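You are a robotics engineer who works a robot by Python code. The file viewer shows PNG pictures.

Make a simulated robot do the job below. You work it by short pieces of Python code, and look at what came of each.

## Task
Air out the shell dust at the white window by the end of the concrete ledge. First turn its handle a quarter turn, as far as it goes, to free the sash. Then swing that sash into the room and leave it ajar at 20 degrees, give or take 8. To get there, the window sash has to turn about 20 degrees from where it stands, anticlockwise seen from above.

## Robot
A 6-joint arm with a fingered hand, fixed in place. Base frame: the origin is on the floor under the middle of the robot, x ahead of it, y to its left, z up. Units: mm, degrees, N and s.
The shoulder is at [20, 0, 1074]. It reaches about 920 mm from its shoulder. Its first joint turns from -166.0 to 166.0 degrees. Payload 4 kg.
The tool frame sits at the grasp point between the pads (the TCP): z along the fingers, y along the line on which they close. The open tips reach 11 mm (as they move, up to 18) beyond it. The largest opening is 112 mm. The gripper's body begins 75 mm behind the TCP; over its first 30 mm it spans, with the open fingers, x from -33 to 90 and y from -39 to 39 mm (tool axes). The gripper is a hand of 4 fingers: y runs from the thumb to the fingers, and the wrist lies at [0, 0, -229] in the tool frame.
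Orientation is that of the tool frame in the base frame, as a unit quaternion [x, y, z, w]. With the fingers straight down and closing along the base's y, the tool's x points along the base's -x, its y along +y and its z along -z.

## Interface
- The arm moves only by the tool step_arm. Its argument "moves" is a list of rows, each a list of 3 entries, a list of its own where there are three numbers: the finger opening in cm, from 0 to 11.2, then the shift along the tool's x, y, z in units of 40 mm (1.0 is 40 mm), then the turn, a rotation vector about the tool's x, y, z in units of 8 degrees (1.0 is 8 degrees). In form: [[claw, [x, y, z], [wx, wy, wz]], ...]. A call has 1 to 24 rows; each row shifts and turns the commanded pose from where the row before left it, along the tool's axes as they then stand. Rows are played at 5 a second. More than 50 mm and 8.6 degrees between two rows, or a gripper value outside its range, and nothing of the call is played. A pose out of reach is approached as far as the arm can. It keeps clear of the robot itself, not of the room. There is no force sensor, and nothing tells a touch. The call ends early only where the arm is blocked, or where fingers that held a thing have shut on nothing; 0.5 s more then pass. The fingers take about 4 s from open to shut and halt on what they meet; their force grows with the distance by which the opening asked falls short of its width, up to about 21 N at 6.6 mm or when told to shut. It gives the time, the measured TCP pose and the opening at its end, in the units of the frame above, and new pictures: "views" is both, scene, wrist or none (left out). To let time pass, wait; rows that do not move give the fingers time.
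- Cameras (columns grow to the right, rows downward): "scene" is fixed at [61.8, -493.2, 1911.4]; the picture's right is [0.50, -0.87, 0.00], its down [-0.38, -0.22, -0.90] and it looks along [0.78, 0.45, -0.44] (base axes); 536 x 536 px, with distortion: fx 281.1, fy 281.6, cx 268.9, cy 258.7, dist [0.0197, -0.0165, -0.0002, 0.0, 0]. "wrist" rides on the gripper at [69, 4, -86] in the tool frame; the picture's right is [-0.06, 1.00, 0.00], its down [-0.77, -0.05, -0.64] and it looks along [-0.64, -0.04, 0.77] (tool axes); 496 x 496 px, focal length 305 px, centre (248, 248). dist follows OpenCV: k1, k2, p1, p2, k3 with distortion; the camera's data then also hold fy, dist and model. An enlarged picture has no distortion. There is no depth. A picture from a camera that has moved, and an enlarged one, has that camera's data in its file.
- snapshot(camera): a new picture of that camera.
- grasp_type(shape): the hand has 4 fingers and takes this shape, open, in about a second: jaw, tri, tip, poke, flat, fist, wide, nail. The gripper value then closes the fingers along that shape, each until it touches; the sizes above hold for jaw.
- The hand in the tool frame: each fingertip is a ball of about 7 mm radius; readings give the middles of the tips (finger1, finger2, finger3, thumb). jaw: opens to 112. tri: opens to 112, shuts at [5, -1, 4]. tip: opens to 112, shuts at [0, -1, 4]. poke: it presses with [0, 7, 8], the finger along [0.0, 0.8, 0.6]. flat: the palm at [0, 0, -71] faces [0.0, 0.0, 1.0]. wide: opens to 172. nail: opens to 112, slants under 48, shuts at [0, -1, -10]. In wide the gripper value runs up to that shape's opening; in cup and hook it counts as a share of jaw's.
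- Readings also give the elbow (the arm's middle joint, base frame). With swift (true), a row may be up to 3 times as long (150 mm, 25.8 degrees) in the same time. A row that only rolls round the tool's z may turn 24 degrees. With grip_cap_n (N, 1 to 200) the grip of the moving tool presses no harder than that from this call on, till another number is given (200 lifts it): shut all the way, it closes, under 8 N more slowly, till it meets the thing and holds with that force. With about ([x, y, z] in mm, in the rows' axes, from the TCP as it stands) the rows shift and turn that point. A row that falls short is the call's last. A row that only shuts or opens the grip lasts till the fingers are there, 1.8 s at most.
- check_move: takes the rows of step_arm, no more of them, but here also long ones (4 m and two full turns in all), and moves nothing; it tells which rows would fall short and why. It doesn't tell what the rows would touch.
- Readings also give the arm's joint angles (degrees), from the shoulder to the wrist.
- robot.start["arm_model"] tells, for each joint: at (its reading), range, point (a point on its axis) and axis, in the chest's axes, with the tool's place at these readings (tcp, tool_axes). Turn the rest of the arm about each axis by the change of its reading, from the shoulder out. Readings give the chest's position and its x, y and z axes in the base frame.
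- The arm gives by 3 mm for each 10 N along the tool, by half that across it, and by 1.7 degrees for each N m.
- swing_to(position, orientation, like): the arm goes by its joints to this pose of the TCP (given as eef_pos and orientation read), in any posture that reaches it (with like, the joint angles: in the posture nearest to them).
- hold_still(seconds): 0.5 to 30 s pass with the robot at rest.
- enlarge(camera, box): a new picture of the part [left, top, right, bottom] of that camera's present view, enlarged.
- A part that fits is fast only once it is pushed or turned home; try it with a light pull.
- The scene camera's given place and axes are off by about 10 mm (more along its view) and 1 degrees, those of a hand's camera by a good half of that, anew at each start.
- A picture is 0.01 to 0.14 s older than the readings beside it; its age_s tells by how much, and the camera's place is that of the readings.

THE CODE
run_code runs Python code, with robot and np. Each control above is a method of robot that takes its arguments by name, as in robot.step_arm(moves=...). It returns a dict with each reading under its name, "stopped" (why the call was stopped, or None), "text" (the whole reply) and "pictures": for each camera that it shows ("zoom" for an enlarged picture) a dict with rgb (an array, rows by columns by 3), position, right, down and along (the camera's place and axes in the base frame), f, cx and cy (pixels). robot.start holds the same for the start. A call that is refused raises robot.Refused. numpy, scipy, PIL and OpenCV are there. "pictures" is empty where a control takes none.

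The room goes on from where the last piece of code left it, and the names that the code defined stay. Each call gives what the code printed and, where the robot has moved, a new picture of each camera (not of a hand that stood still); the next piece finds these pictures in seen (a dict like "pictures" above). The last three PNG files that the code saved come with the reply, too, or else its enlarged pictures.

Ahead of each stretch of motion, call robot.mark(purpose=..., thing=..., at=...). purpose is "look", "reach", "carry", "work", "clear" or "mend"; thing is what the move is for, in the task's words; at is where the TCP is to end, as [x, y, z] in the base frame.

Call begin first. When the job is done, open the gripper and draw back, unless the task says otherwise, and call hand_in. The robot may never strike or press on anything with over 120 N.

Request:
begin()

```text
The code runs in /workdir/runs/start0.
time_s: 0.0
eef_pos: [292.5, 5.0, 1290.9]
orientation: [0.001, 1.0, 0.0, 0.0]
grip_width: 111.9
shape: jaw
fingertips: [[18.7, 62.1, 5.1], [0.2, 61.9, 5.1], [-19.6, 61.8, 4.9], [0.2, -64.4, 3.1]]
joint angles: [-1.0, -9.3, 0.0, 95.8, -0.2, 93.5, -88.8]
elbow: [-5.7, -0.7, 1463.1]
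chest position: [0.8, -0.3, 1074.3]
chest axes: [[1.0, 0.0, 0.0], [0.0, 1.0, 0.0], [0.0, 0.0, 1.0]]
at 0 s; pictures: scene, wrist
```

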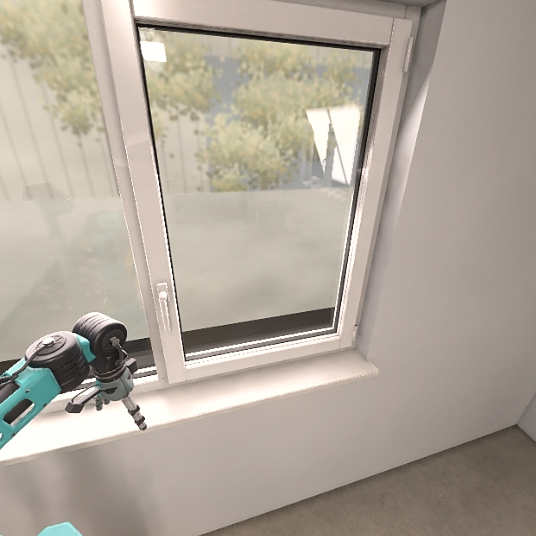

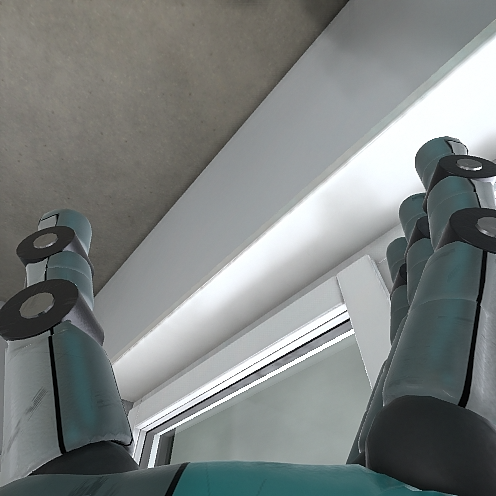

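```python
import json
s=robot.start
for k,v in s.items():
    if k not in('pictures','text'): print(k,v)
for c,p in s['pictures'].items():
    print(c,{k:v for k,v in p.items() if k!='rgb'})
from PIL import Image
z=robot.enlarge(camera='scene',box=[120,260,210,350])
print({k:v for k,v in z['pictures']['zoom'].items() if k!='rgb'})
z2=robot.enlarge(camera='scene',box=[300,290,400,390])
z3=robot.enlarge(camera='scene',box=[350,0,450,100])
```

```text
stopped None
time_s 0.0
eef_pos [292.5, 5.0, 1290.9]
orientation [0.001, 1.0, 0.0, 0.0]
grip_width 111.9
shape jaw
fingertips [[18.7, 62.1, 5.1], [0.2, 61.9, 5.1], [-19.6, 61.8, 4.9], [0.2, -64.4, 3.1]]
joint angles [-1.0, -9.3, 0.0, 95.8, -0.2, 93.5, -88.8]
elbow [-5.7, -0.7, 1463.1]
chest position [0.8, -0.3, 1074.3]
chest axes [[1.0, 0.0, 0.0], [0.0, 1.0, 0.0], [0.0, 0.0, 1.0]]
arm_model {'at': [-1.01, -9.3, 0.0, 95.75, -0.24, 93.54, -88.76], 'range': [[-164.0, 164.0], [-84.0, 118.0], [0.0, 0.0], [2.0, 147.0], [-84.0, 84.0], [-115.0, 115.0], [-172.0, 172.0]], 'point': [[20.0, 0.0, -164.7], [20.0, 0.0, 0.0], [1.2, -0.3, 115.0], [-6.0, -0.5, 389.4], [215.1, 3.4, 440.5], [292.6, 5.1, 445.3], [292.6, 5.1, 375.3]], 'axis': [[0.0, 0.0, -1.0], [-0.0175, 0.9998, 0.0], [0.0, 0.0, 0.0], [-0.0175, 0.9998, 0.0], [0.0619, 0.0011, -0.9981], [-0.0217, 0.9998, -0.0003], [0.0001, -0.0003, -1.0]], 'slides': [False, False, False, False, False, False, False], 'tcp': [292.6, 5.1, 216.5], 'tool_axes': [[-1.0, -0.0001, -0.0001], [-0.0001, 1.0, -0.0003], [0.0001, -0.0003, -1.0]]}
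scene {'position': array([  61.8, -493.2, 1911.4]), 'right': array([ 0.4975, -0.8675,  0.    ]), 'down': array([-0.3796, -0.2177, -0.8992]), 'along': array([ 0.78  ,  0.4473, -0.4375]), 'f': 281.1, 'cx': 268.9, 'cy': 258.7, 'fy': 281.6, 'dist': array([ 0.0197, -0.0165, -0.0002,  0.    ,  0.    ]), 'model': 'radial', 'age_s': 0.109}
wrist {'position': array([ 223. ,    9.9, 1377.5]), 'right': array([6.250e-02, 9.981e-01, 3.000e-04]), 'down': array([ 0.7656, -0.048 ,  0.6415]), 'along': array([ 0.6402, -0.0399, -0.7672]), 'f': 305.0, 'cx': 248.0, 'cy': 248.0, 'age_s': 0.102}
{'position': array([  61.8, -493.2, 1911.4]), 'right': array([ 0.4975, -0.8675,  0.    ]), 'down': array([-0.3796, -0.2177, -0.8992]), 'along': array([ 0.78  ,  0.4473, -0.4375]), 'f': 1680.3, 'cx': 886.6, 'cy': -7.8, 'age_s': 0.109}
at 0 s; pictures: 002_zoom.png, 003_zoom.png, 004_zoom.png
```

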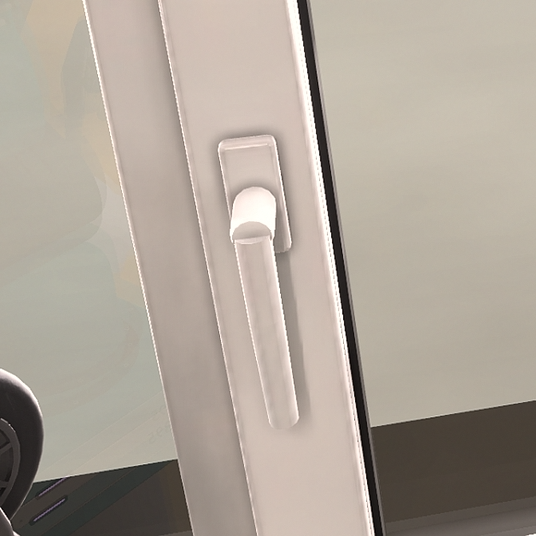

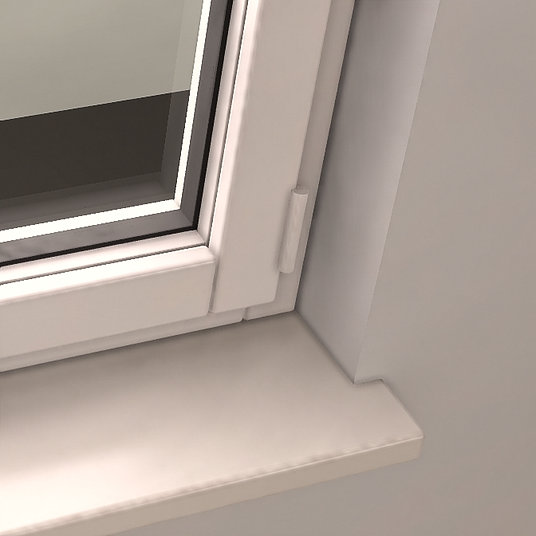

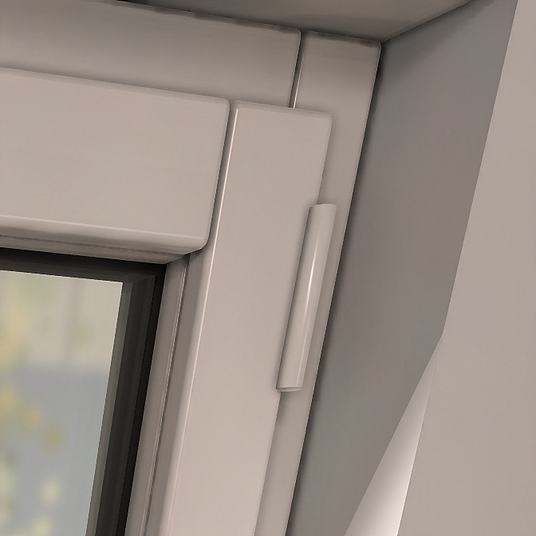

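```python
Z={'handle':z['pictures']['zoom'],'hb':z2['pictures']['zoom'],'ht':z3['pictures']['zoom']}
Z['s_bl']=robot.enlarge(camera='scene',box=[130,330,220,420])['pictures']['zoom']
Z['w_bl']=robot.enlarge(camera='wrist',box=[290,230,410,350])['pictures']['zoom']
Z['w_br']=robot.enlarge(camera='wrist',box=[90,350,220,480])['pictures']['zoom']
```

```text
at 0 s; pictures: 005_zoom.png, 006_zoom.png, 007_zoom.png
```

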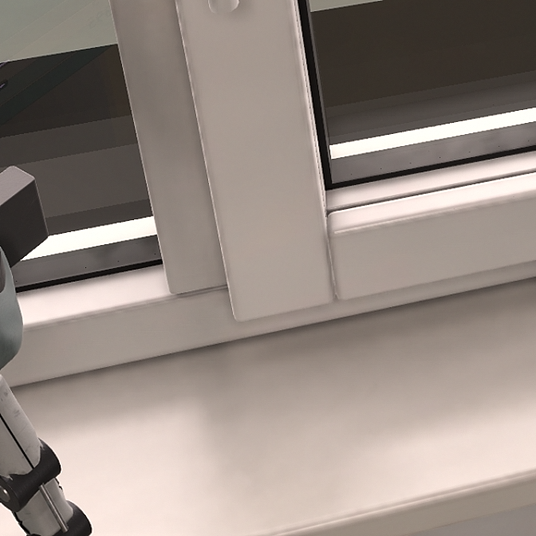

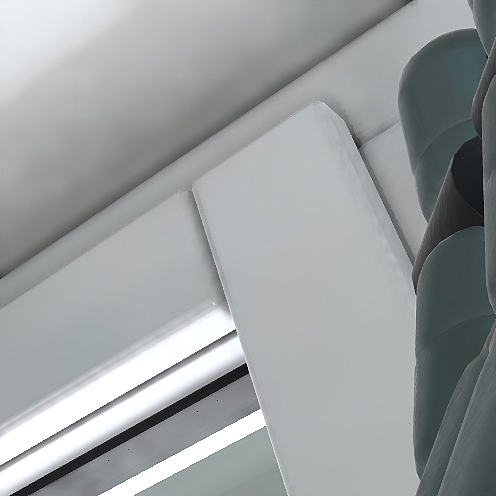

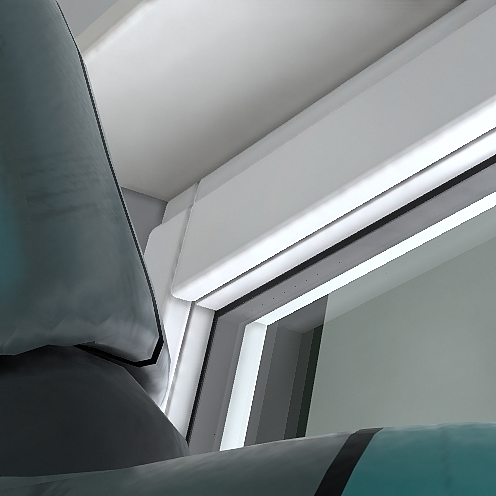

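```python
def ray(p,u,v):
    import cv2
    if 'dist' in p:
        K=np.array([[p['f'],0,p['cx']],[0,p['fy'],p['cy']],[0,0,1]])
        x,y=cv2.undistortPoints(np.array([[[u,v]]],float),K,np.array(p['dist']))[0,0]
    else:
        x=(u-p['cx'])/p['f'];y=(v-p['cy'])/p['f']
    d=x*np.array(p['right'])+y*np.array(p['down'])+np.array(p['along'])
    return np.array(p['position'],float),d/np.linalg.norm(d)
def tri(*rs):
    A=np.zeros((3,3));b=np.zeros(3)
    for o,d in rs:
        M=np.eye(3)-np.outer(d,d);A+=M;b+=M@o
    X=np.linalg.solve(A,b)
    return X.round(1),[round(float(np.linalg.norm(np.cross(X-o,d))),1) for o,d in rs]
print('sash BL corner',tri(ray(Z['s_bl'],235,320),ray(Z['w_bl'],320,100)))
print('joint bottom',tri(ray(Z['s_bl'],335,301),ray(Z['w_bl'],192,189)))
print('joint top',tri(ray(Z['s_bl'],328,213),ray(Z['w_bl'],235,329)))
print('gasket BR corner',tri(ray(Z['hb'],195,229),ray(Z['w_br'],217,312)))
print('glass BR white corner',tri(ray(Z['hb'],175,199),ray(Z['w_br'],267,325)))
print('right joint bottom',tri(ray(Z['hb'],210,313),ray(Z['w_br'],193,205)))
print('right joint top',tri(ray(Z['hb'],207,246),ray(Z['w_br'],194,302)))
print('frame BR corner',tri(ray(Z['hb'],296,310),ray(Z['w_br'],167,202)))
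```

```text
sash BL corner (array([ 487.8,  147.6, 1089.7]), [4.7, 4.7])
joint bottom (array([ 534. ,  116. , 1078.8]), [3.6, 3.6])
joint top (array([ 545.7,  121.9, 1132.1]), [7.2, 7.2])
gasket BR corner (array([1013.9, -278.4, 1103.7]), [5.8, 5.8])
glass BR white corner (array([1041.4, -253.4, 1102.8]), [6.4, 6.4])
right joint bottom (array([ 991.9, -303.1, 1047.1]), [5.2, 5.2])
right joint top (array([1003.7, -291.2, 1100.7]), [5.1, 5.1])
frame BR corner (array([1070.2, -355.2, 1010.3]), [5.2, 5.2])
at 0 s; pictures: none, as the robot has not moved
```

```python
Z['s_tl']=robot.enlarge(camera='scene',box=[80,0,170,90])['pictures']['zoom']
Z['s_hand']=robot.enlarge(camera='scene',box=[55,335,165,445])['pictures']['zoom']
Z['s_all']=robot.enlarge(camera='scene',box=[0,200,336,536])['pictures']['zoom']
```

```text
at 0 s; pictures: 008_zoom.png, 009_zoom.png, 010_zoom.png
```

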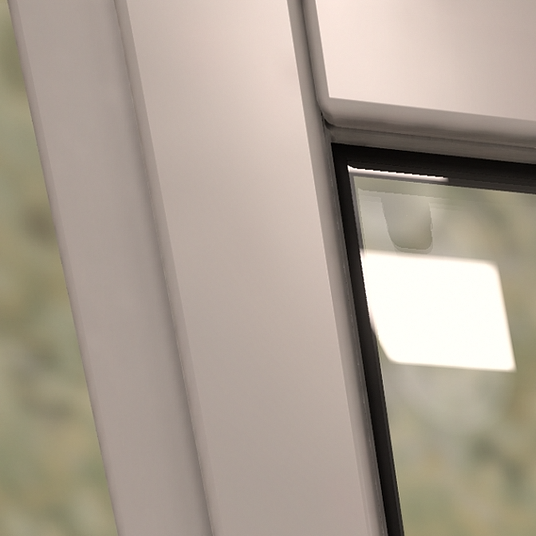

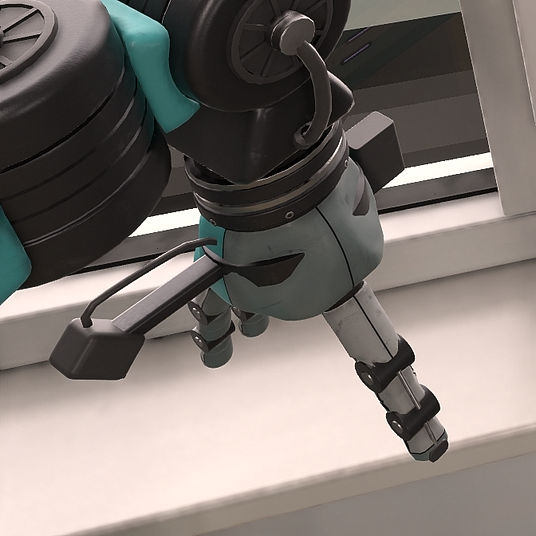

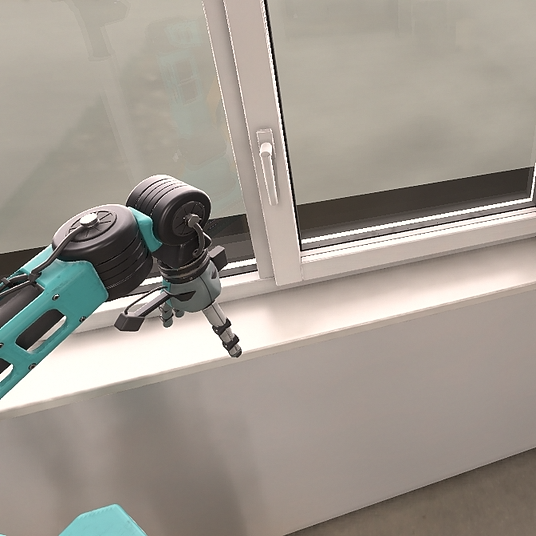

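```python
from scipy.spatial.transform import Rotation as Rot
from scipy.optimize import least_squares
def proj(p,X,dp=np.zeros(3),dr=np.zeros(3)):
    R=Rot.from_rotvec(np.radians(dr)).as_matrix()
    r,d,a=R@p['right'],R@p['down'],R@p['along']
    Y=np.array(X,float)-(p['position']+dp)
    return np.array([p['cx']+p['f']*(Y@r)/(Y@a),p['cy']+p['f']*(Y@d)/(Y@a)])
R0=Rot.from_quat(s['orientation']).as_matrix();P0=np.array(s['eef_pos'])
tips=[P0+R0@np.array(t) for t in s['fingertips']]
for t in tips: print(t,proj(Z['s_hand'],t),proj(s['pictures']['wrist'],t))
# window frame: origin sash BL front corner; u along to the hinge; n into the room
def WF(q):
    a=np.radians(q['ang']);u=np.array([np.cos(a),np.sin(a),0]);n=np.array([np.sin(a),-np.cos(a),0])
    O=np.array([q['ox'],q['oy'],q['oz']])
    return lambda a_,b_,c_:O+a_*u+b_*n+np.array([0,0,c_])
init=dict(ang=-42,ox=488,oy=148,oz=1085,j1=60,j2=680,gl=65,gr=675,gb=65,gt=1100,gd=-15,W=740,H=1170,fu=760,fn=-20,fz=-30,wu=650,wn=-40,wz=70,
 sx=0,sy=0,sz=0,sa=0,sb=0,sc=0,wx=0,wy=0,wz_=0,wa=0,wb=0,wc=0)
keys=list(init)
def res(x,show=False):
    q=dict(zip(keys,x));F=WF(q)
    ds=(np.array([q['sx'],q['sy'],q['sz']]),np.array([q['sa'],q['sb'],q['sc']]))
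    dw=(np.array([q['wx'],q['wy'],q['wz_']]),np.array([q['wa'],q['wb'],q['wc']]))
    obs=[('s_bl',F(0,0,0),(235,320),ds),('w_bl',F(0,0,0),(320,100),dw),
     ('s_bl',F(q['j1'],0,0),(335,301),ds),('w_bl',F(q['j1'],0,0),(192,189),dw),
     ('hb',F(q['j2'],0,0),(210,313),ds),('w_br',F(q['j2'],0,0),(193,205),dw),
     ('hb',F(q['W'],0,0),(275,300),ds),('w_br',F(q['W'],0,0),(149,233),dw),
     ('ht',F(q['W'],0,q['H']),(332,115),ds),('ht',F(q['j2'],0,q['H']),(232,100),ds),
     ('s_tl',F(q['gl'],q['gd'],q['gt']),(331,143),ds),('ht',F(q['gr'],q['gd'],q['gt']),(166,264),ds),
     ('s_bl',F(q['gl'],q['gd'],q['gb']),(325,190),ds),('hb',F(q['gr'],q['gd'],q['gb']),(197,230),ds),('w_br',F(q['gr'],q['gd'],q['gb']),(216,310),dw),
     ('hb',F(q['fu'],q['fn'],q['fz']),(296,310),ds),('w_br',F(q['fu'],q['fn'],q['fz']),(167,202),dw),
     ('hb',F(q['wu'],q['wn'],q['wz']),(175,199),ds),('w_br',F(q['wu'],q['wn'],q['wz']),(267,325),dw),
     ]
    r=[]
    for k,X,uv,d in obs:
        e=(proj(Z[k],X,*d)-uv);r+=list(e/2)
        if show: print(k,uv,e.round(1))
    r+=list((proj(Z['s_hand'],tips[3],*ds)-(430,447))/6)+list((proj(Z['s_hand'],tips[0],*ds)-(217,355))/6)
    r+=list(ds[0]/8)+list(ds[1]/0.7)+list(dw[0]/4)+list(dw[1]/0.4)
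    return np.array(r)
sol=least_squares(res,[init[k] for k in keys]);q=dict(zip(keys,sol.x))
res(sol.x,True)
sd=np.sqrt(np.diag(np.linalg.inv(sol.jac.T@sol.jac)))
print({k:(round(v,1),round(e,1)) for k,v,e in zip(keys,sol.x,sd)})
```

```text
[ 273.92423728   67.13727576 1285.8       ] [283.4597598  346.26165401] [430.64152071 179.57327826]
[ 292.42380028   66.9002762  1285.8       ] [317.14752892 318.14828545] [413.89537789 225.20232315]
[ 312.22356068   66.76067644 1286.        ] [351.49351993 288.94280509] [399.95408336 264.7876622 ]
[ 292.17120053  -59.3994712  1287.8       ] [484.76969061 433.98099482] [ 77.23582899 244.68665672]
s_bl (235, 320) [-0.4  0.6]
w_bl (320, 100) [0.8 1.8]
s_bl (335, 301) [-0.5 -1.1]
w_bl (192, 189) [-1.3 -1.7]
hb (210, 313) [-0.6  0.7]
w_br (193, 205) [-0.8  0.3]
hb (275, 300) [0.1 0. ]
w_br (149, 233) [ 1.4 -0.3]
ht (332, 115) [ 0.6 -0.4]
ht (232, 100) [-0.   0.5]
s_tl (331, 143) [-0.3  0.3]
ht (166, 264) [-0.3 -0.4]
s_bl (325, 190) [0.6 0.6]
hb (197, 230) [ 0.5 -0.5]
w_br (216, 310) [0.2 0.2]
hb (296, 310) [0. 0.]
w_br (167, 202) [0. 0.]
hb (175, 199) [0.  0.1]
w_br (267, 325) [0. 0.]
{'ang': (np.float64(-45.0), np.float64(0.4)), 'ox': (np.float64(550.1), np.float64(7.1)), 'oy': (np.float64(177.2), np.float64(7.7)), 'oz': (np.float64(1024.9), np.float64(10.8)), 'j1': (np.float64(60.6), np.float64(1.6)), 'j2': (np.float64(708.4), np.float64(11.2)), 'gl': (np.float64(61.9), np.float64(1.8)), 'gr': (np.float64(708.7), np.float64(11.1)), 'gb': (np.float64(58.2), np.float64(2.1)), 'gt': (np.float64(1082.0), np.float64(16.6)), 'gd': (np.float64(-35.5), np.float64(2.2)), 'W': (np.float64(769.2), np.float64(12.0)), 'H': (np.float64(1142.3), np.float64(17.6)), 'fu': (np.float64(809.5), np.float64(13.3)), 'fn': (np.float64(-22.1), np.float64(2.8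)), 'fz': (np.float64(-40.4), np.float64(2.8)), 'wu': (np.float64(709.0), np.float64(11.3)), 'wn': (np.float64(-75.1), np.float64(2.8)), 'wz': (np.float64(58.4), np.float64(2.4)), 'sx': (np.float64(0.4), np.float64(4.1)), 'sy': (np.float64(-2.8), np.float64(5.1)), 'sz': (np.float64(-3.6), np.float64(5.9)), 'sa': (np.float64(-0.7), np.float64(0.1)), 'sb': (np.float64(-0.9), np.float64(0.1)), 'sc': (np.float64(-1.0), np.float64(0.4)), 'wx': (np.float64(4.6), np.float64(2.4)), 'wy': (np.float64(-0.3), np.float64(3.3)), 'wz_': (np.float64(1.1), np.float64(3.5)), 'wa': (np.float64(0.1), np.float64(0.3)), 'wb': (np.float64(-0.3), np.float64(0.3)), 'wc': (np.float64(0.3), np.float64(0.3))}
at 0 s; pictures: none, as the robot has not moved
```

```python
ds=(np.array([q['sx'],q['sy'],q['sz']]),np.array([q['sa'],q['sb'],q['sc']]))
for t in tips: print(proj(Z['s_hand'],t,*ds))
F=WF(q)
def on_plane(p,uv,d,fix,val,F):
    idx=[i for i in range(3) if i!=fix]
    def f(x):
        c=[0,0,0];c[fix]=val;c[idx[0]],c[idx[1]]=x
        return proj(p,F(*c),*d)-uv
    x=least_squares(f,[30,100]).x
    c=[0,0,0];c[fix]=val;c[idx[0]],c[idx[1]]=x
    return np.round(c,1)
for nm,uv,n_ in [('plate TL back',(220,141),0),('plate TR back',(273,135),0),('plate TL front',(219,152),10),('plate TR front',(276,146),10),('plate BR',(291,250),10),('stile L',(200,250),0),('stile R',(325,250),0)]:
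    print(nm,on_plane(Z['handle'],uv,ds,1,n_,F))
for nm,uv in [('hub base',(255,207)),('hub end',(251,238)),('tip',(284,422))]:
    for u_ in (28,30,32):
        c=on_plane(Z['handle'],uv,ds,0,u_,F);print(nm,c,F(*c).round(1))
for nm,k,uv in [('hb top','hb',(300,191)),('hb bot','hb',(286,270)),('ht top','ht',(323,206)),('ht bot','ht',(289,389))]:
    print(nm,on_plane(Z[k],uv,ds,1,0,F))
am=s['arm_model'];CH=np.array(s['chest position'])
def fk(j,full=False):
    R=np.eye(3);t=np.zeros(3);pts=[]
    for i in range(7):
        ax=np.array(am['axis'][i]);p=np.array(am['point'][i])
        pts.append(R@p+t+np.array([0,0,1074.3]))
        if np.linalg.norm(ax)<.5: continue
        Ri=Rot.from_rotvec(ax/np.linalg.norm(ax)*np.radians(j[i]-am['at'][i])).as_matrix()
        t=t+R@(p-Ri@p);R=R@Ri
    P=R@np.array(am['tcp'])+t+np.array([0,0,1074.3]);RR=R@np.array(am['tool_axes']).T
    return (P,RR,pts) if full else (P,RR)
print(fk(s['joint angles']))
```

```text
[222.38185745 355.96056917]
[257.71667103 327.22305507]
[293.691403   297.41768645]
[428.26326539 444.29689877]
plate TL back [ 17.2   0.  429.7]
plate TR back [ 43.3   0.  429.6]
plate TL front [ 17.2  10.  428.9]
plate TR front [ 45.   10.  428.4]
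plate BR [ 44.2  10.  363.8]
stile L [ -2.1   0.  365.1]
stile R [ 60.5   0.  354.5]
hub base [ 28.   -5.5 384. ] [ 573.8  161.3 1408.9]
hub base [ 30.   10.4 393.6] [ 563.9  148.6 1418.5]
hub base [ 32.   26.3 403.2] [ 554.1  136.  1428.1]
hub end [ 28.   29.7 387. ] [ 548.9  136.4 1411.9]
hub end [ 30.   44.9 396.5] [ 539.5  124.2 1421.4]
hub end [ 32.   60.2 406.1] [ 530.1  112.  1431. ]
tip [ 28.   23.6 261.8] [ 553.2  140.7 1286.7]
tip [ 30.   39.  273.8] [ 543.7  128.4 1298.7]
tip [ 32.   54.4 285.7] [ 534.2  116.1 1310.6]
hb top [773.3   0.  112.2]
hb bot [774.3   0.   30.9]
ht top [ 773.9    0.  1104.9]
ht bot [ 774.4    0.  1024.2]
(array([ 292.61056517,    5.00879978, 1290.53937179]), array([[-1.00000000e+00,  7.29704697e-05, -7.55601225e-05],
       [ 7.30199092e-05,  1.00000001e+00, -2.57452282e-04],
       [ 7.55113226e-05, -2.57447795e-04, -1.00000001e+00]]))
at 0 s; pictures: none, as the robot has not moved
```

```python
rng=np.array(am['range']);act=[0,1,3,4,5,6]
def ik(P,R,j0,bounded=False):
    def f(x):
        j=np.zeros(7);j[act]=x;p,r=fk(j)
        return np.r_[(p-P),np.degrees(Rot.from_matrix(r@R.T).as_rotvec())*5]
    kw=dict(bounds=(rng[act,0],rng[act,1])) if bounded else {}
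    so=least_squares(f,np.array(j0)[act],**kw)
    j=np.zeros(7);j[act]=so.x
    return j,np.linalg.norm(so.fun)
def rv(ax,deg): return Rot.from_rotvec(np.array(ax,float)/np.linalg.norm(ax)*np.radians(deg)).as_matrix()
a=np.radians(q['ang']);U=np.array([np.cos(a),np.sin(a),0]);N=np.array([np.sin(a),-np.cos(a),0]);UP=np.array([0,0,1.])
hub=F(30,40,396);hinge=F(774,0,0)
def grasp(xs,phi,psi,r=75):
    zz=-N;xx=xs*UP;yy=np.cross(zz,xx);R=np.c_[xx,yy,zz]
    R=rv(UP,psi)@rv(-U,phi)@R   # phi>0: pointing down
    return hub-r*UP,R
def turn(P,R,t): Rt=rv(N,t);return hub+Rt@(P-hub),Rt@R
def swing(P,R,t): Rt=rv(UP,t);return hinge+Rt@(P-hinge),Rt@R
for xs in (1,-1):
  for phi in (0,15,30):
    for psi in (-15,0,15):
        P,R=grasp(xs,phi,psi)
        j=np.array([0,0,0,100,30,0,90*xs]);out=[]
        poses=[(P-80*R[:,2],R),(P,R)]+[turn(P,R,t) for t in (30,60,90)]
        P9,R9=poses[-1]
        poses+=[swing(P9,R9,t) for t in (10,20)]
        Pe,Re=poses[-1];poses+=[(Pe-70*Re[:,2],Re)]
        for PP,RR in poses:
            j,e=ik(PP,RR,j);out.append(j[act].round().astype(int))
        print(xs,phi,psi,R[:,2].round(2),out[1],out[4],out[6],out[7])
```

```text
1 0 -15 [0.87 0.5  0.  ] [  7   3 118 -41 -25  70] [ 21  22  91 -73 -23 -22] [  50   42   52 -116  -13   -4] [  57   50   36 -121  -17    3]
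1 0 0 [0.71 0.71 0.  ] [ 17  12 109 -65 -14  62] [ 22  19  82 -67  -4 -10] [  51   50   12 -113  -12   25] [  59   52   12 -117  -15   23]
1 0 15 [0.5  0.87 0.  ] [ 20  22  95 -81  -4  63] [ 21  20  66 -67  17   4] [  51   44   17 -115    0   26] [  59   45   16 -118   -4   25]
1 15 -15 [ 0.84  0.48 -0.26] [  4   1 108 -33  -1  80] [ 14  12 103 -52 -32 -16] [  53   28   82 -107   -9  -16] [  62   32   80 -115   -6  -17]
1 15 0 [ 0.68  0.68 -0.26] [ 15   9  99 -57   5  74] [ 14   9  95 -45 -10 -10] [  54   28   67 -104    1   -5] [  63   32   57 -113    0    0]
1 15 15 [ 0.48  0.84 -0.26] [ 19  20  84 -76  12  76] [ 13   9  83 -42  13  -6] [  53   32   42 -106   10   12] [  62   40   17 -114    1   27]
1 30 -15 [ 0.75  0.43 -0.5 ] [  2   3  94 -30  24  86] [  1   5 109 -18 -36   0] [ 55  17 100 -95 -12 -20] [  66   18  104 -105   -6  -24]
1 30 0 [ 0.61  0.61 -0.5 ] [ 11  10  86 -54  27  85] [  1   3 102 -17 -14  -4] [ 56  15  90 -91   0 -14] [  67   16   89 -101    3  -14]
1 30 15 [ 0.43  0.75 -0.5 ] [ 16  21  68 -76  30  90] [  0   3  92 -14   8  -9] [ 55  14  78 -89  13  -9] [  66   16   71 -101   12   -4]
-1 0 -15 [0.87 0.5  0.  ] [   7    3  118  -41  -25 -110] [  21   22   91  -73  -23 -202] [  50   42   52 -116  -13 -184] [  57   50   36 -121  -17 -176]
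-1 0 0 [0.71 0.71 0.  ] [  17   12  109  -65  -14 -118] [  22   19   82  -67   -4 -190] [  51   50   12 -113  -12 -155] [  59   52   12 -117  -15 -157]
-1 0 15 [0.5  0.87 0.  ] [  20   22   95  -81   -4 -117] [  21   20   66  -67   17 -176] [  51   44   17 -115    0 -154] [  59   45   16 -118   -4 -155]
-1 15 -15 [ 0.84  0.48 -0.26] [   4    1  108  -33   -1 -100] [  14   12  103  -52  -32 -196] [  53   28   82 -107   -9 -196] [  62   32   80 -115   -6 -197]
-1 15 0 [ 0.68  0.68 -0.26] [  15    9   99  -57    5 -106] [  14    9   95  -45  -10 -190] [  54   28   67 -104    1 -185] [  63   32   57 -113    0 -180]
-1 15 15 [ 0.48  0.84 -0.26] [  19   20   84  -76   12 -104] [  13    9   83  -42   13 -186] [  53   32   42 -106   10 -168] [  62   40   17 -114    1 -153]
-1 30 -15 [ 0.75  0.43 -0.5 ] [  2   3  94 -30  24 -94] [   1    5  109  -18  -36 -180] [  55   17  100  -95  -12 -200] [  66   18  104 -105   -6 -204]
-1 30 0 [ 0.61  0.61 -0.5 ] [ 11  10  85 -54  27 -95] [   1    3  102  -17  -14 -184] [  56   15   90  -91    0 -194] [  67   16   89 -101    3 -194]
-1 30 15 [ 0.43  0.75 -0.5 ] [ 16  22  68 -76  30 -90] [   0    3   92  -14    8 -189] [  55   14   78  -89   13 -189] [  66   16   71 -101   12 -184]
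at 0 s; pictures: none, as the robot has not moved
```

```python
for r in (80,90):
  for phi in (30,35,40,45):
    for psi in (0,10):
        P,R=grasp(1,phi,psi,r);P=P+5*R[:,2]
        j=np.array([0,0,0,100,-30,0,90]);out=[]
        poses=[(P-80*R[:,2],R),(P,R)]+[turn(P,R,t) for t in (30,60,90)]
        P9,R9=poses[-1]
        poses+=[swing(P9,R9,t) for t in (17,20)]
        Pe,Re=poses[-1];poses+=[(Pe-60*Re[:,2],rv(UP,-10)@Re)]
        for PP,RR in poses:
            j,e=ik(PP,RR,j);out.append(j[act].round().astype(int))
        print(r,phi,psi,out[0],out[1],out[4],out[5][3],out[6],out[7])
```

```text
80 30 0 [ 22   6  84 -67  30  90] [ 11  10  87 -52  26  83] [  1   4 100 -17 -14  -4] -82 [ 55  15  89 -90   0 -14] [ 65   8  99 -90   0 -18]
80 30 10 [ 25  16  69 -82  31  95] [ 14  17  77 -67  28  85] [  1   4  94 -15   1  -7] -79 [ 54  15  81 -88   8 -11] [ 64   7  90 -88   8 -12]
80 35 0 [ 20   9  76 -69  37  97] [  9  12  81 -53  33  87] [ -4   3 101  -6 -14  -2] -76 [ 54  12  94 -85  -2 -16] [ 65   4 105 -85  -2 -19]
80 35 10 [ 23  20  57 -87  37 106] [ 13  19  71 -68  35  90] [-4  3 95 -5  0 -7] -73 [ 54  11  87 -82   7 -14] [ 64   3  96 -82   7 -15]
80 40 0 [ 18  13  65 -74  45 106] [  8  14  76 -54  41  91] [ -9   3 101   4 -14   1] -70 [ 54   8  99 -79  -3 -17] [ 64  -1 110 -79  -4 -19]
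80 40 10 [  20   29   31 -101   41  129] [  12   46   -1 -109   42  151] [  4  62 -54 -90  82  82] -99 [ 54  60 -58 -97  12  83] [  63   56  -67 -100   11   96]
80 45 0 [ 16  24  37 -94  52 133] [   8   43    1 -110   53  161] [  0  72 -71 -60  88  60] 75 [ 25  67 -73  84 135 -82] [ 29  66 -87  67 133 -60]
80 45 10 [ 18  27  34 -99  45 129] [  10   39   19 -102   49  139] [  1  64 -57 -83  90  76] -101 [ 53  60 -62 -98  17  87] [  62   55  -71 -102   16  102]
90 30 0 [ 22   6  87 -65  29  87] [ 10  10  89 -52  24  82] [  3   5  99 -18 -14  -4] -81 [ 54  17  86 -89   0 -13] [ 64   9  98 -89   0 -17]
90 30 10 [ 25  15  73 -81  30  92] [ 14  17  80 -66  27  83] [  2   5  93 -16   1  -7] -79 [ 54  16  78 -87   8 -10] [ 63   9  88 -87   8 -12]
90 35 0 [ 20   8  79 -67  36  94] [  9  11  84 -51  32  85] [ -2   4 100  -8 -14  -2] -75 [ 54  13  92 -84  -2 -15] [ 63   5 103 -84  -2 -18]
90 35 10 [ 23  18  63 -84  36 101] [ 13  18  74 -66  34  87] [-3  4 94 -7  0 -7] -73 [ 53  12  85 -82   7 -13] [ 63   4  95 -81   7 -14]
90 40 0 [ 18  11  69 -70  44 102] [  8  13  78 -52  39  89] [ -8   4 100   3 -14   1] -69 [ 53   9  97 -78  -3 -16] [ 62   0 108 -78  -4 -18]
90 40 10 [ 20  25  42 -95  42 119] [ 11  20  68 -68  41  93] [-8  4 95  3 -1 -6] -66 [ 52   8  91 -76   5 -16] [ 62  -1 101 -75   5 -16]
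90 45 0 [ 16  18  53 -81  51 117] [  7  15  72 -54  47  93] [-13   5 100  13 -14   3] -62 [ 52   5 102 -72  -5 -16] [ 61  -4 113 -72  -6 -18]
90 45 10 [  18   28   34 -100   46  129] [  10   42   10 -107   48  146] [  1  65 -58 -75  89  68] -100 [ 52  60 -60 -97  19  85] [  61   56  -69 -102   17  100]
at 0 s; pictures: none, as the robot has not moved
```

```python
def mkrows(P,R,poses,claws):
    rows=[]
    if np.isscalar(claws): claws=[claws]*len(poses)
    for (P2,R2),c in zip(poses,claws):
        d=R.T@(P2-P);w=np.degrees(Rot.from_matrix(R.T@R2).as_rotvec())
        rows.append([round(float(c),2),[round(float(v),5) for v in d/40],[round(float(v),5) for v in w/8]]);P,R=P2,R2
    return rows
def rowsz(rows): return [(round(np.linalg.norm(r[1])*40,1),round(np.linalg.norm(r[2])*8,1)) for r in rows]
def pose(r): return np.array(r['eef_pos']),Rot.from_quat(r['orientation']).as_matrix()
Pg,Rg=grasp(1,40,0,85)
O=F(0,0,0)
def wc(X): Y=X-O;return np.array([Y@U,Y@N,Y[2]])
jg,_=ik(Pg,Rg,[8,13,0,78,-52,39,89])
for dn,dz in [(70,55),(80,60),(80,40),(90,50)]:
    jp,e=ik(Pg+dn*N+dz*UP,Rg,jg);print(dn,dz,jp.round())
Pp=Pg+75*N+55*UP
jp,e=ik(Pp,Rg,jg)
j0=np.array(s['joint angles'])
print('rot',np.degrees(Rot.from_matrix(R0.T@Rg).as_rotvec()))
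w=Rot.from_matrix(R0.T@Rg).as_rotvec()
if w[2]<0: w=w*(1-2*np.pi/np.linalg.norm(w))
print(np.degrees(np.linalg.norm(w)))
j=j0
for t in np.linspace(0,1,13):
    P,R,pts=fk(j0+(jp-j0)*t,True)
    Pc=P0+(Pp-P0)*t;Rc=R0@Rot.from_rotvec(w*t).as_matrix();j,e=ik(Pc,Rc,j)
    print(round(t,2),P.round(),wc(P).round(),'|',Pc.round(),j[act].round())
```

```text
70 55 [ 20.  12.   0.  65. -76.  44. 107.]
80 60 [ 21.  12.   0.  64. -79.  44. 109.]
80 40 [ 21.   9.   0.  73. -73.  43. 100.]
90 50 [ 23.  10.   0.  69. -77.  43. 104.]
rot [-58.00813673  24.06762595 124.39885066]
139.35303581913908
0.0 [ 293.    5. 1291.] [-60. 304. 266.] | [ 292.    5. 1291.] [ -1.  -9.  96.   0.  94. -89.]
0.08 [ 323.    5. 1296.] [-39. 283. 271.] | [ 309.   11. 1299.] [  -8.   -4.   88.   41.   98. -112.]
0.17 [ 352.    7. 1303.] [-20. 261. 278.] | [ 325.   17. 1308.] [  -7.    1.   82.   53.  103. -114.]
0.25 [ 379.   10. 1310.] [ -3. 239. 285.] | [ 342.   22. 1316.] [  -5.    5.   76.   59.  108. -112.]
0.33 [ 404.   15. 1319.] [ 12. 218. 294.] | [ 358.   28. 1324.] [  -3.    8.   71.   65.  113. -108.]
0.42 [ 427.   20. 1328.] [ 24. 198. 303.] | [ 375.   34. 1333.] [  -2.   11.   67.   70.  117. -103.]
0.5 [ 446.   27. 1337.] [ 33. 179. 313.] | [ 391.   40. 1341.] [ -0.  13.  63.  75. 120. -97.]
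0.58 [ 463.   35. 1347.] [ 39. 162. 322.] | [ 408.   46. 1349.] [  0.  15.  59.  81. 123. -92.]
0.67 [ 476.   44. 1357.] [ 42. 147. 332.] | [ 424.   51. 1358.] [  0.  17.  56.  88. 125. -86.]
0.75 [ 485.   52. 1366.] [ 43. 135. 342.] | [ 441.   57. 1366.] [  0.  18.  53.  94. 127. -80.]
0.83 [ 491.   60. 1375.] [ 41. 125. 350.] | [ 457.   63. 1374.] [ -1.  20.  50. 101. 127. -73.]
0.92 [ 492.   68. 1384.] [ 36. 118. 359.] | [ 473.   69. 1383.] [ -2.  21.  45. 107. 126. -66.]
1.0 [ 490.   75. 1391.] [ 30. 115. 366.] | [ 490.   75. 1391.] [ -4.  23.  40. 113. 123. -57.]
at 0 s; pictures: none, as the robot has not moved
```

```python
Pp=Pg+75*N+45*UP
jp,e=ik(Pp,Rg,jg);print(jp.round())
ts=np.linspace(0,1,401);path=[fk(j0+(jp-j0)*t) for t in ts]
cum=np.r_[0,np.cumsum([np.degrees(Rot.from_matrix(a_[1].T@b_[1]).magnitude()) for a_,b_ in zip(path,path[1:])])]
print(cum[-1])
tk=np.interp(np.arange(1,25)*8.4,cum,ts);print(tk[-1])
poses=[fk(j0+(jp-j0)*t) for t in tk]
poses=[(P,Rot.from_matrix(R).as_matrix()) for P,R in poses]
rows=mkrows(P0,R0,poses,np.linspace(11.0,6.4,24))
c=robot.check_move(moves=rows);print(c['text'])
```

```text
[ 20.  10.   0.  70. -73.  43. 102.]
152.53831306194476
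1.0
every row is in reach
fingertips at the last pose, as now bent (base frame): [[545.0, 43.0, 1392.0], [536.0, 34.0, 1378.0], [528.0, 25.0, 1363.0], [446.0, 122.0, 1379.0]]
at 0 s; pictures: scene, wrist
```

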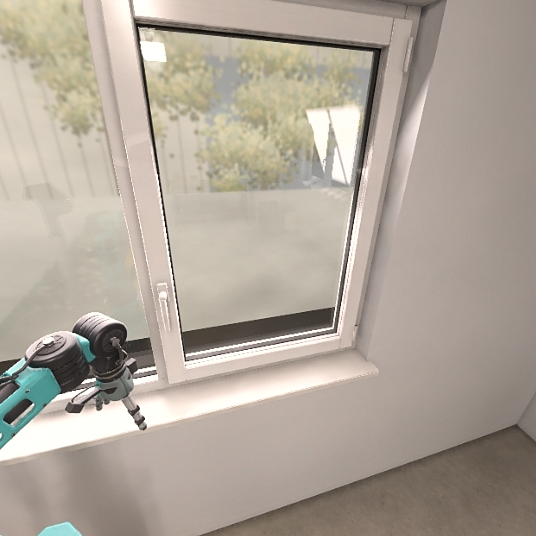

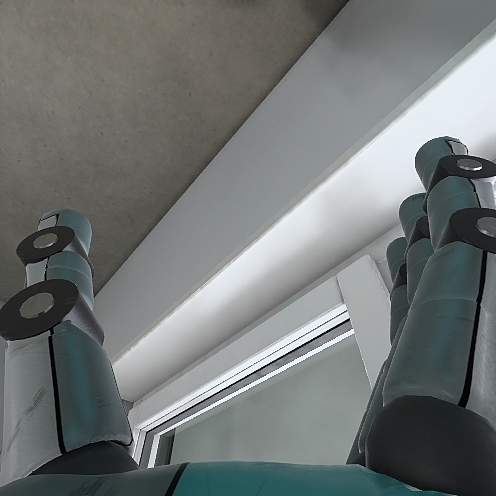

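```python
n=20
tk=np.interp(np.arange(1,n+1)*cum[-1]/n,cum,ts)
poses=[fk(j0+(jp-j0)*t) for t in tk]
poses=[(P,Rot.from_matrix(R).as_matrix()) for P,R in poses]
rows=mkrows(P0,R0,poses,np.linspace(10.8,6.0,n))
robot.mark(purpose='reach',thing='window handle',at=[round(float(v),1) for v in Pp])
r1=robot.step_arm(moves=rows,views='both');print(r1['text'])
cmd=poses[-1]
P,R=pose(r1);print(P-cmd[0],np.degrees(Rot.from_matrix(cmd[1].T@R).as_rotvec()))
```

```text
time_s: 4.5
eef_pos: [490.1, 75.1, 1381.2]
orientation: [0.836, 0.348, 0.392, -0.162]
grip_width: 59.0
shape: jaw
fingertips: [[19.4, 36.1, 4.5], [-0.1, 35.8, 4.7], [-18.7, 36.0, 4.8], [-1.0, -37.3, 3.9]]
joint angles: [20.3, 10.0, 0.0, 70.5, -73.3, 43.2, 101.7]
elbow: [118.4, -34.3, 1450.9]
joints allow a turn about the tool's z of: [70.0, -270.0]
chest position: [0.8, -0.3, 1074.3]
chest axes: [[1.0, 0.0, 0.0], [0.0, 1.0, 0.0], [0.0, 0.0, 1.0]]
[0.17466643 0.37748057 0.33568813] [ 0.07752849  0.19702733 -0.21182467]
at 4 s; pictures: scene, wrist
```

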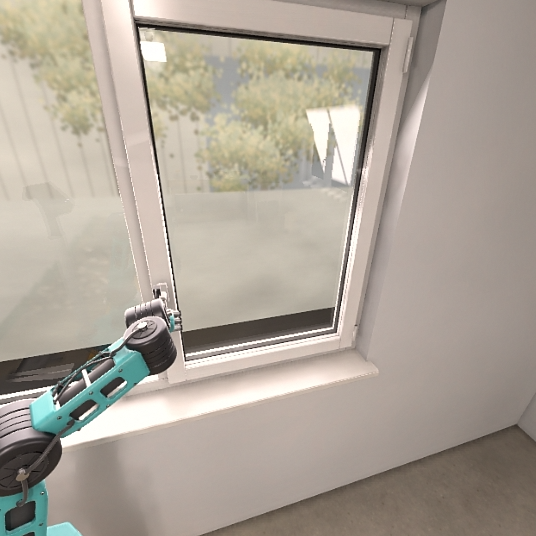

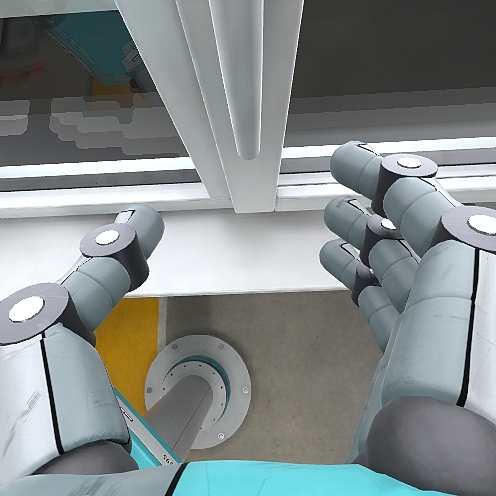

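```python
Z['w2']=r1['pictures']['wrist']
Z['w2_bl']=robot.enlarge(camera='wrist',box=[190,120,310,240])['pictures']['zoom']
Z['w2_top']=robot.enlarge(camera='wrist',box=[140,0,320,180])['pictures']['zoom']
Z['s2_hand']=robot.enlarge(camera='scene',box=[120,260,210,350])['pictures']['zoom']
P1,R1=pose(r1)
tips1=[P1+R1@np.array(t) for t in r1['fingertips']]
for t in tips1: print(proj(Z['s2_hand'],t,*ds),proj(Z['w2'],t))
for c in [(0,0,0),(60.6,0,0),(30,40,274),(30,40,311),(30,40,350)]: print(c,proj(Z['w2'],F(*c)),proj(Z['w2_bl'],F(*c)))
```

```text
[330.85642906 334.8744566 ] [354.60320472 182.20316495]
[333.96539874 374.97076859] [345.16055451 229.2349437 ]
[337.98598203 413.4258259 ] [339.17016272 265.35388855]
[174.41132719 402.11763397] [151.99258141 241.83006016]
(0, 0, 0) [237.35942202 215.65318543] [195.71429272 395.38569242]
(60.6, 0, 0) [275.67152488 213.83068836] [354.08773301 387.85190781]
(30, 40, 274) [250.62895162 157.07043443] [250.56748263 153.21804502]
(30, 40, 311) [248.09356287 125.81908334] [240.08676744  24.03213204]
(30, 40, 350) [243.89516135  74.06933881] [ 222.73153913 -189.88943485]
at 4 s; pictures: 015_zoom.png, 016_zoom.png, 017_zoom.png
```

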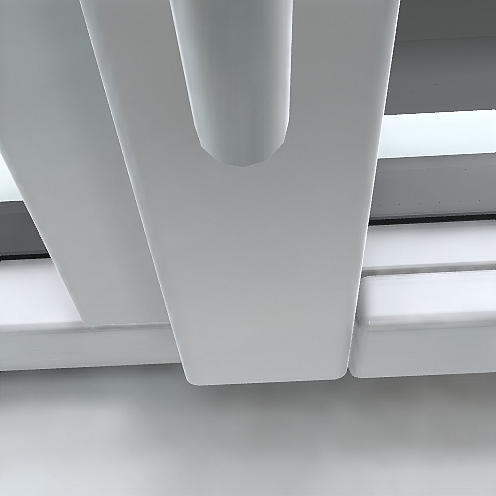

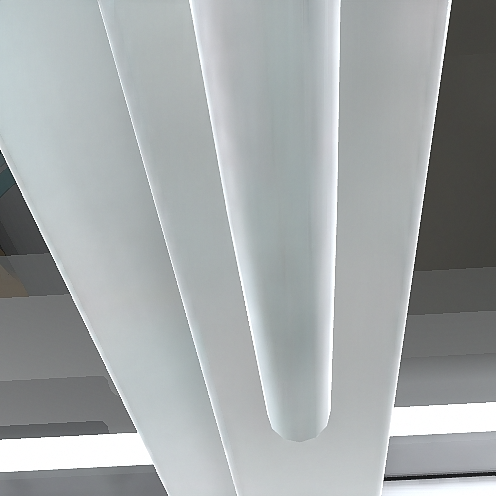

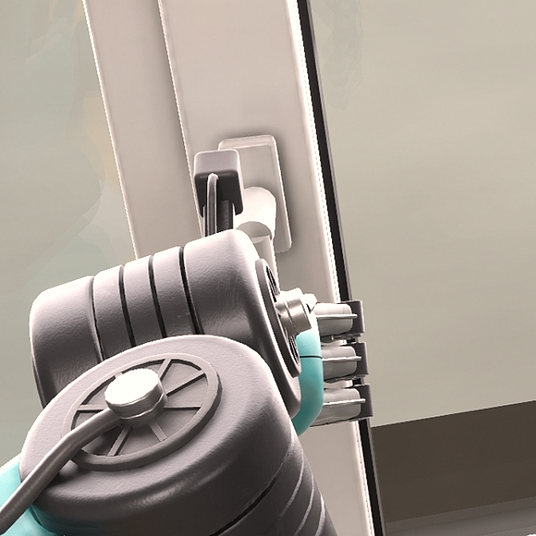

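```python
init2=dict(q);init2.update(wx=0,wy=0,wz_=0,wa=0,wb=0,wc=0,hu=30,hn=40,hz=396,tz=274,lr=9,he=47,pt=10,pl=33)
keys2=list(init2)
def lined(p,A,B,uv,d):
    a_=proj(p,A,*d);b_=proj(p,B,*d);t=(b_-a_)/np.linalg.norm(b_-a_);e=np.array(uv)-a_
    return t[0]*e[1]-t[1]*e[0]
def cyl(p,A,ax,rad,uv,d):
    o,dd=ray(p,*uv);o=o+d[0];dd=Rot.from_rotvec(np.radians(d[1])).apply(dd)
    m=np.cross(dd,ax);m/=np.linalg.norm(m);return abs((A-o)@m)-rad
def res2(x,show=False):
    q=dict(zip(keys2,x));F=WF(q)
    ds=(np.array([q['sx'],q['sy'],q['sz']]),np.array([q['sa'],q['sb'],q['sc']]))
    t_,r_=np.array([q['wx'],q['wy'],q['wz_']]),np.array([q['wa'],q['wb'],q['wc']])
    dw=(R0@t_,R0@r_);d2=(R1@t_,R1@r_)
    obs=[('s_bl',F(0,0,0),(235,321),ds),('w_bl',F(0,0,0),(321,99),dw),('w2_bl',F(0,0,0),(188,385),d2),
     ('s_bl',F(q['j1'],0,0),(335,301),ds),('w_bl',F(q['j1'],0,0),(192,186),dw),('w2_bl',F(q['j1'],0,0),(348,378),d2),
     ('hb',F(q['j2'],0,0),(210,313),ds),('w_br',F(q['j2'],0,0),(193,205),dw),
     ('hb',F(q['W'],0,0),(275,300),ds),('w_br',F(q['W'],0,0),(149,233),dw),
     ('ht',F(q['W'],0,q['H']),(332,115),ds),('ht',F(q['j2'],0,q['H']),(232,100),ds),
     ('s_tl',F(q['gl'],q['gd'],q['gt']),(331,143),ds),('ht',F(q['gr'],q['gd'],q['gt']),(166,264),ds),
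     ('s_bl',F(q['gl'],q['gd'],q['gb']),(325,190),ds),('hb',F(q['gr'],q['gd'],q['gb']),(197,230),ds),('w_br',F(q['gr'],q['gd'],q['gb']),(216,310),dw),
     ('hb',F(q['fu'],q['fn'],q['fz']),(296,310),ds),('w_br',F(q['fu'],q['fn'],q['fz']),(167,202),dw),
     ('hb',F(q['wu'],q['wn'],q['wz']),(175,199),ds),('w_br',F(q['wu'],q['wn'],q['wz']),(267,325),dw),
     ('handle',F(q['hu'],q['hn'],q['tz']),(284,419),ds),('w2_bl',F(q['hu'],q['hn'],q['tz']),(242.5,135),d2),
     ('handle',F(q['hu'],q['he'],q['hz']),(252,236),ds),
     ('handle',F(q['hu'],q['pt'],q['hz']+q['pl']),(247,148),ds),
     ]
    r=[]
    for k,X,uv,d in obs:
        e=(proj(Z[k],X,*d)-uv);r+=list(e/(2 if uv!=(242.5,135) else np.array([2,10])))
        if show: print(k,uv,e.round(1))
    ex=[lined(Z['w2_top'],F(0,0,0),F(0,0,300),(98,0),d2)/2,lined(Z['w2_top'],F(q['j1'],0,0),F(q['j1'],0,300),(451,0),d2)/2,
        lined(Z['handle'],F(0,0,0),F(0,0,300),(159,0),ds)/2,(q['hu']-q['j1']/2)/.5]
    A=F(q['hu'],q['hn'],300)
    ex+=[cyl(Z['w2_top'],A,UP,q['lr'],uv,d2)/.3 for uv in [(190,0),(340,0),(267,410),(331,400)]]
    ex+=[cyl(Z['handle'],A,UP,q['lr'],uv,ds)/.7 for uv in [(236,250),(273,248),(268,415),(298,410)]]
    if show: print(np.round(ex,1))
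    r+=ex
    r+=list((proj(Z['s_hand'],tips[3],*ds)-(430,447))/6)+list((proj(Z['s_hand'],tips[0],*ds)-(217,355))/6)
    r+=list(ds[0]/8)+list(ds[1]/0.8)+list(t_/4)+list(r_/0.5)
    return np.array(r)
sol=least_squares(res2,[init2[k] for k in keys2]);q2=dict(zip(keys2,sol.x))
res2(sol.x,True)
sd=np.sqrt(np.diag(np.linalg.pinv(sol.jac.T@sol.jac)))
print({k:(round(float(v),1),round(float(e),1)) for k,v,e in zip(keys2,sol.x,sd)})
F2=WF(q2);print(F2(q2['hu'],q2['hn'],q2['hz']),hub,F2(q2['hu'],q2['hn'],q2['tz']))
```

```text
s_bl (235, 321) [ 0.7 -0. ]
w_bl (321, 99) [-0.3  1.3]
w2_bl (188, 385) [ 1.3 -0.5]
s_bl (335, 301) [-0.4 -0.6]
w_bl (192, 186) [-0.3 -0.8]
w2_bl (348, 378) [-1.3 -0.5]
hb (210, 313) [-0.7  0.7]
w_br (193, 205) [-0.9  0.1]
hb (275, 300) [0.1 0.1]
w_br (149, 233) [ 1.3 -0.4]
ht (332, 115) [ 0.7 -0.4]
ht (232, 100) [0.1 0.5]
s_tl (331, 143) [-0.3  0.2]
ht (166, 264) [-0.3 -0.2]
s_bl (325, 190) [0.7 0.8]
hb (197, 230) [ 0.4 -0.6]
w_br (216, 310) [0.2 0.3]
hb (296, 310) [0. 0.]
w_br (167, 202) [0. 0.]
hb (175, 199) [0.  0.1]
w_br (267, 325) [0.1 0.1]
handle (284, 419) [-0.4  0. ]
w2_bl (242.5, 135) [ 0.6 -1. ]
handle (252, 236) [-0. -0.]
handle (247, 148) [ 0. -0.]
[ 0.5 -0.5 -0.   0.2  2.1  2.1 -2.5 -2.2  1.2  1.  -0.9 -0.2]
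{'ang': (-45.0, 0.3), 'ox': (547.1, 3.2), 'oy': (175.2, 2.7), 'oz': (1027.1, 6.2), 'j1': (59.5, 1.0), 'j2': (702.9, 6.3), 'gl': (60.9, 1.1), 'gr': (703.5, 6.5), 'gb': (57.7, 1.9), 'gt': (1074.8, 9.5), 'gd': (-35.6, 2.1), 'W': (763.4, 6.9), 'H': (1134.7, 10.0), 'fu': (803.4, 8.0), 'fn': (-21.9, 2.6), 'fz': (-40.1, 2.6), 'wu': (703.9, 7.0), 'wn': (-74.8, 2.7), 'wz': (57.8, 2.2), 'sx': (1.2, 3.5), 'sy': (0.1, 4.5), 'sz': (-7.1, 4.8), 'sa': (-0.7, 0.1), 'sb': (-0.9, 0.1), 'sc': (-1.0, 0.3), 'wx': (-5.7, 2.0), 'wy': (-0.4, 0.9), 'wz_': (-1.3, 3.2), 'wa': (-0.0, 0.2), 'wb': (-0.2, 0.2), 'wc': (-0.3, 0.2), 'hu': (29.9, 0.6), 'hn': (43.5, 2.9), 'hz': (395.6, 6.5), 'tz': (278.1, 4.3), 'lr': (7.9, 0.3), 'he': (45.1, 8.1), 'pt': (8.3, 8.6), 'pl': (30.2, 6.5)}
[ 537.46598962  123.31703555 1422.72134802] [ 543.00218179  127.71165212 1420.86431187] [ 537.46598962  123.31703555 1305.16147731]
at 4 s; pictures: none, as the robot has not moved
```

```python
F=F2;a=np.radians(q2['ang']);U=np.array([np.cos(a),np.sin(a),0]);N=np.array([np.sin(a),-np.cos(a),0]);O=F(0,0,0)
ds=(np.array([q2['sx'],q2['sy'],q2['sz']]),np.array([q2['sa'],q2['sb'],q2['sc']]))
wt,wr=np.array([q2['wx'],q2['wy'],q2['wz_']]),np.array([q2['wa'],q2['wb'],q2['wc']])
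hub=F(q2['hu'],43,396.4)
Pg,Rg=grasp(1,40,0,82);Pg=Pg+1.5*Rg[:,2]
from scipy.spatial.transform import Slerp
def line(A,B,fr):
    sl=Slerp([0,1],Rot.from_matrix([A[1],B[1]]))
    return [(A[0]+(B[0]-A[0])*t,sl(t).as_matrix()) for t in fr]
poses=line(cmd,(Pg,Rg),[.18,.4,.6,.77,.9,1])
rows=mkrows(*cmd,poses,np.linspace(5.7,4.0,6))
robot.mark(purpose='reach',thing='window handle',at=[round(float(v),1) for v in Pg])
r2=robot.step_arm(moves=rows,views='both');print(r2['text'])
cmd=poses[-1]
P,R=pose(r2);print(P-cmd[0],np.degrees(Rot.from_matrix(cmd[1].T@R).as_rotvec()))
import cv2
def overlay(p,d,segs,name,sc=2):
    im=cv2.resize(np.array(p['rgb']).astype(np.uint8),None,fx=sc,fy=sc,interpolation=cv2.INTER_CUBIC)
    for A,B in segs:
        pts=[]
        for t in np.linspace(0,1,30):
            X=A+(B-A)*t
            if (X-p['position'])@p['along']>15: pts.append(proj(p,X,*d)*sc)
        if len(pts)>1: cv2.polylines(im,[np.round(pts).astype(np.int32)],False,(255,0,0),1,cv2.LINE_AA)
    Image.fromarray(im).save(name)
segs=[(hub+8.8*sg*U,hub+7.2*sg*U-118*UP) for sg in(1,-1)]+[(F(0,0,0),F(0,0,400)),(F(59.5,0,0),F(59.5,0,400)),(hub+7.2*U-118*UP,hub-7.2*U-118*UP)]
overlay(r2['pictures']['wrist'],(R@wt,R@wr),segs,'ov.png')
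```

```text
time_s: 6.2
eef_pos: [538.6, 125.3, 1338.7]
orientation: [0.836, 0.349, 0.392, -0.162]
grip_width: 40.1
shape: jaw
fingertips: [[18.6, 27.4, 3.2], [0.0, 28.3, 3.7], [-19.1, 28.1, 4.2], [-0.9, -25.8, 2.3]]
joint angles: [9.0, 12.6, 0.0, 76.6, -54.6, 40.4, 90.5]
elbow: [140.7, -20.9, 1442.8]
joints allow a turn about the tool's z of: [80.0, -260.0]
chest position: [0.8, -0.3, 1074.3]
chest axes: [[1.0, 0.0, 0.0], [0.0, 1.0, 0.0], [0.0, 0.0, 1.0]]
[-0.03364953  0.81336225 -1.834452  ] [ 0.04937148  0.17831968 -0.24673911]
at 6 s; pictures: scene, wrist, ov.png
```

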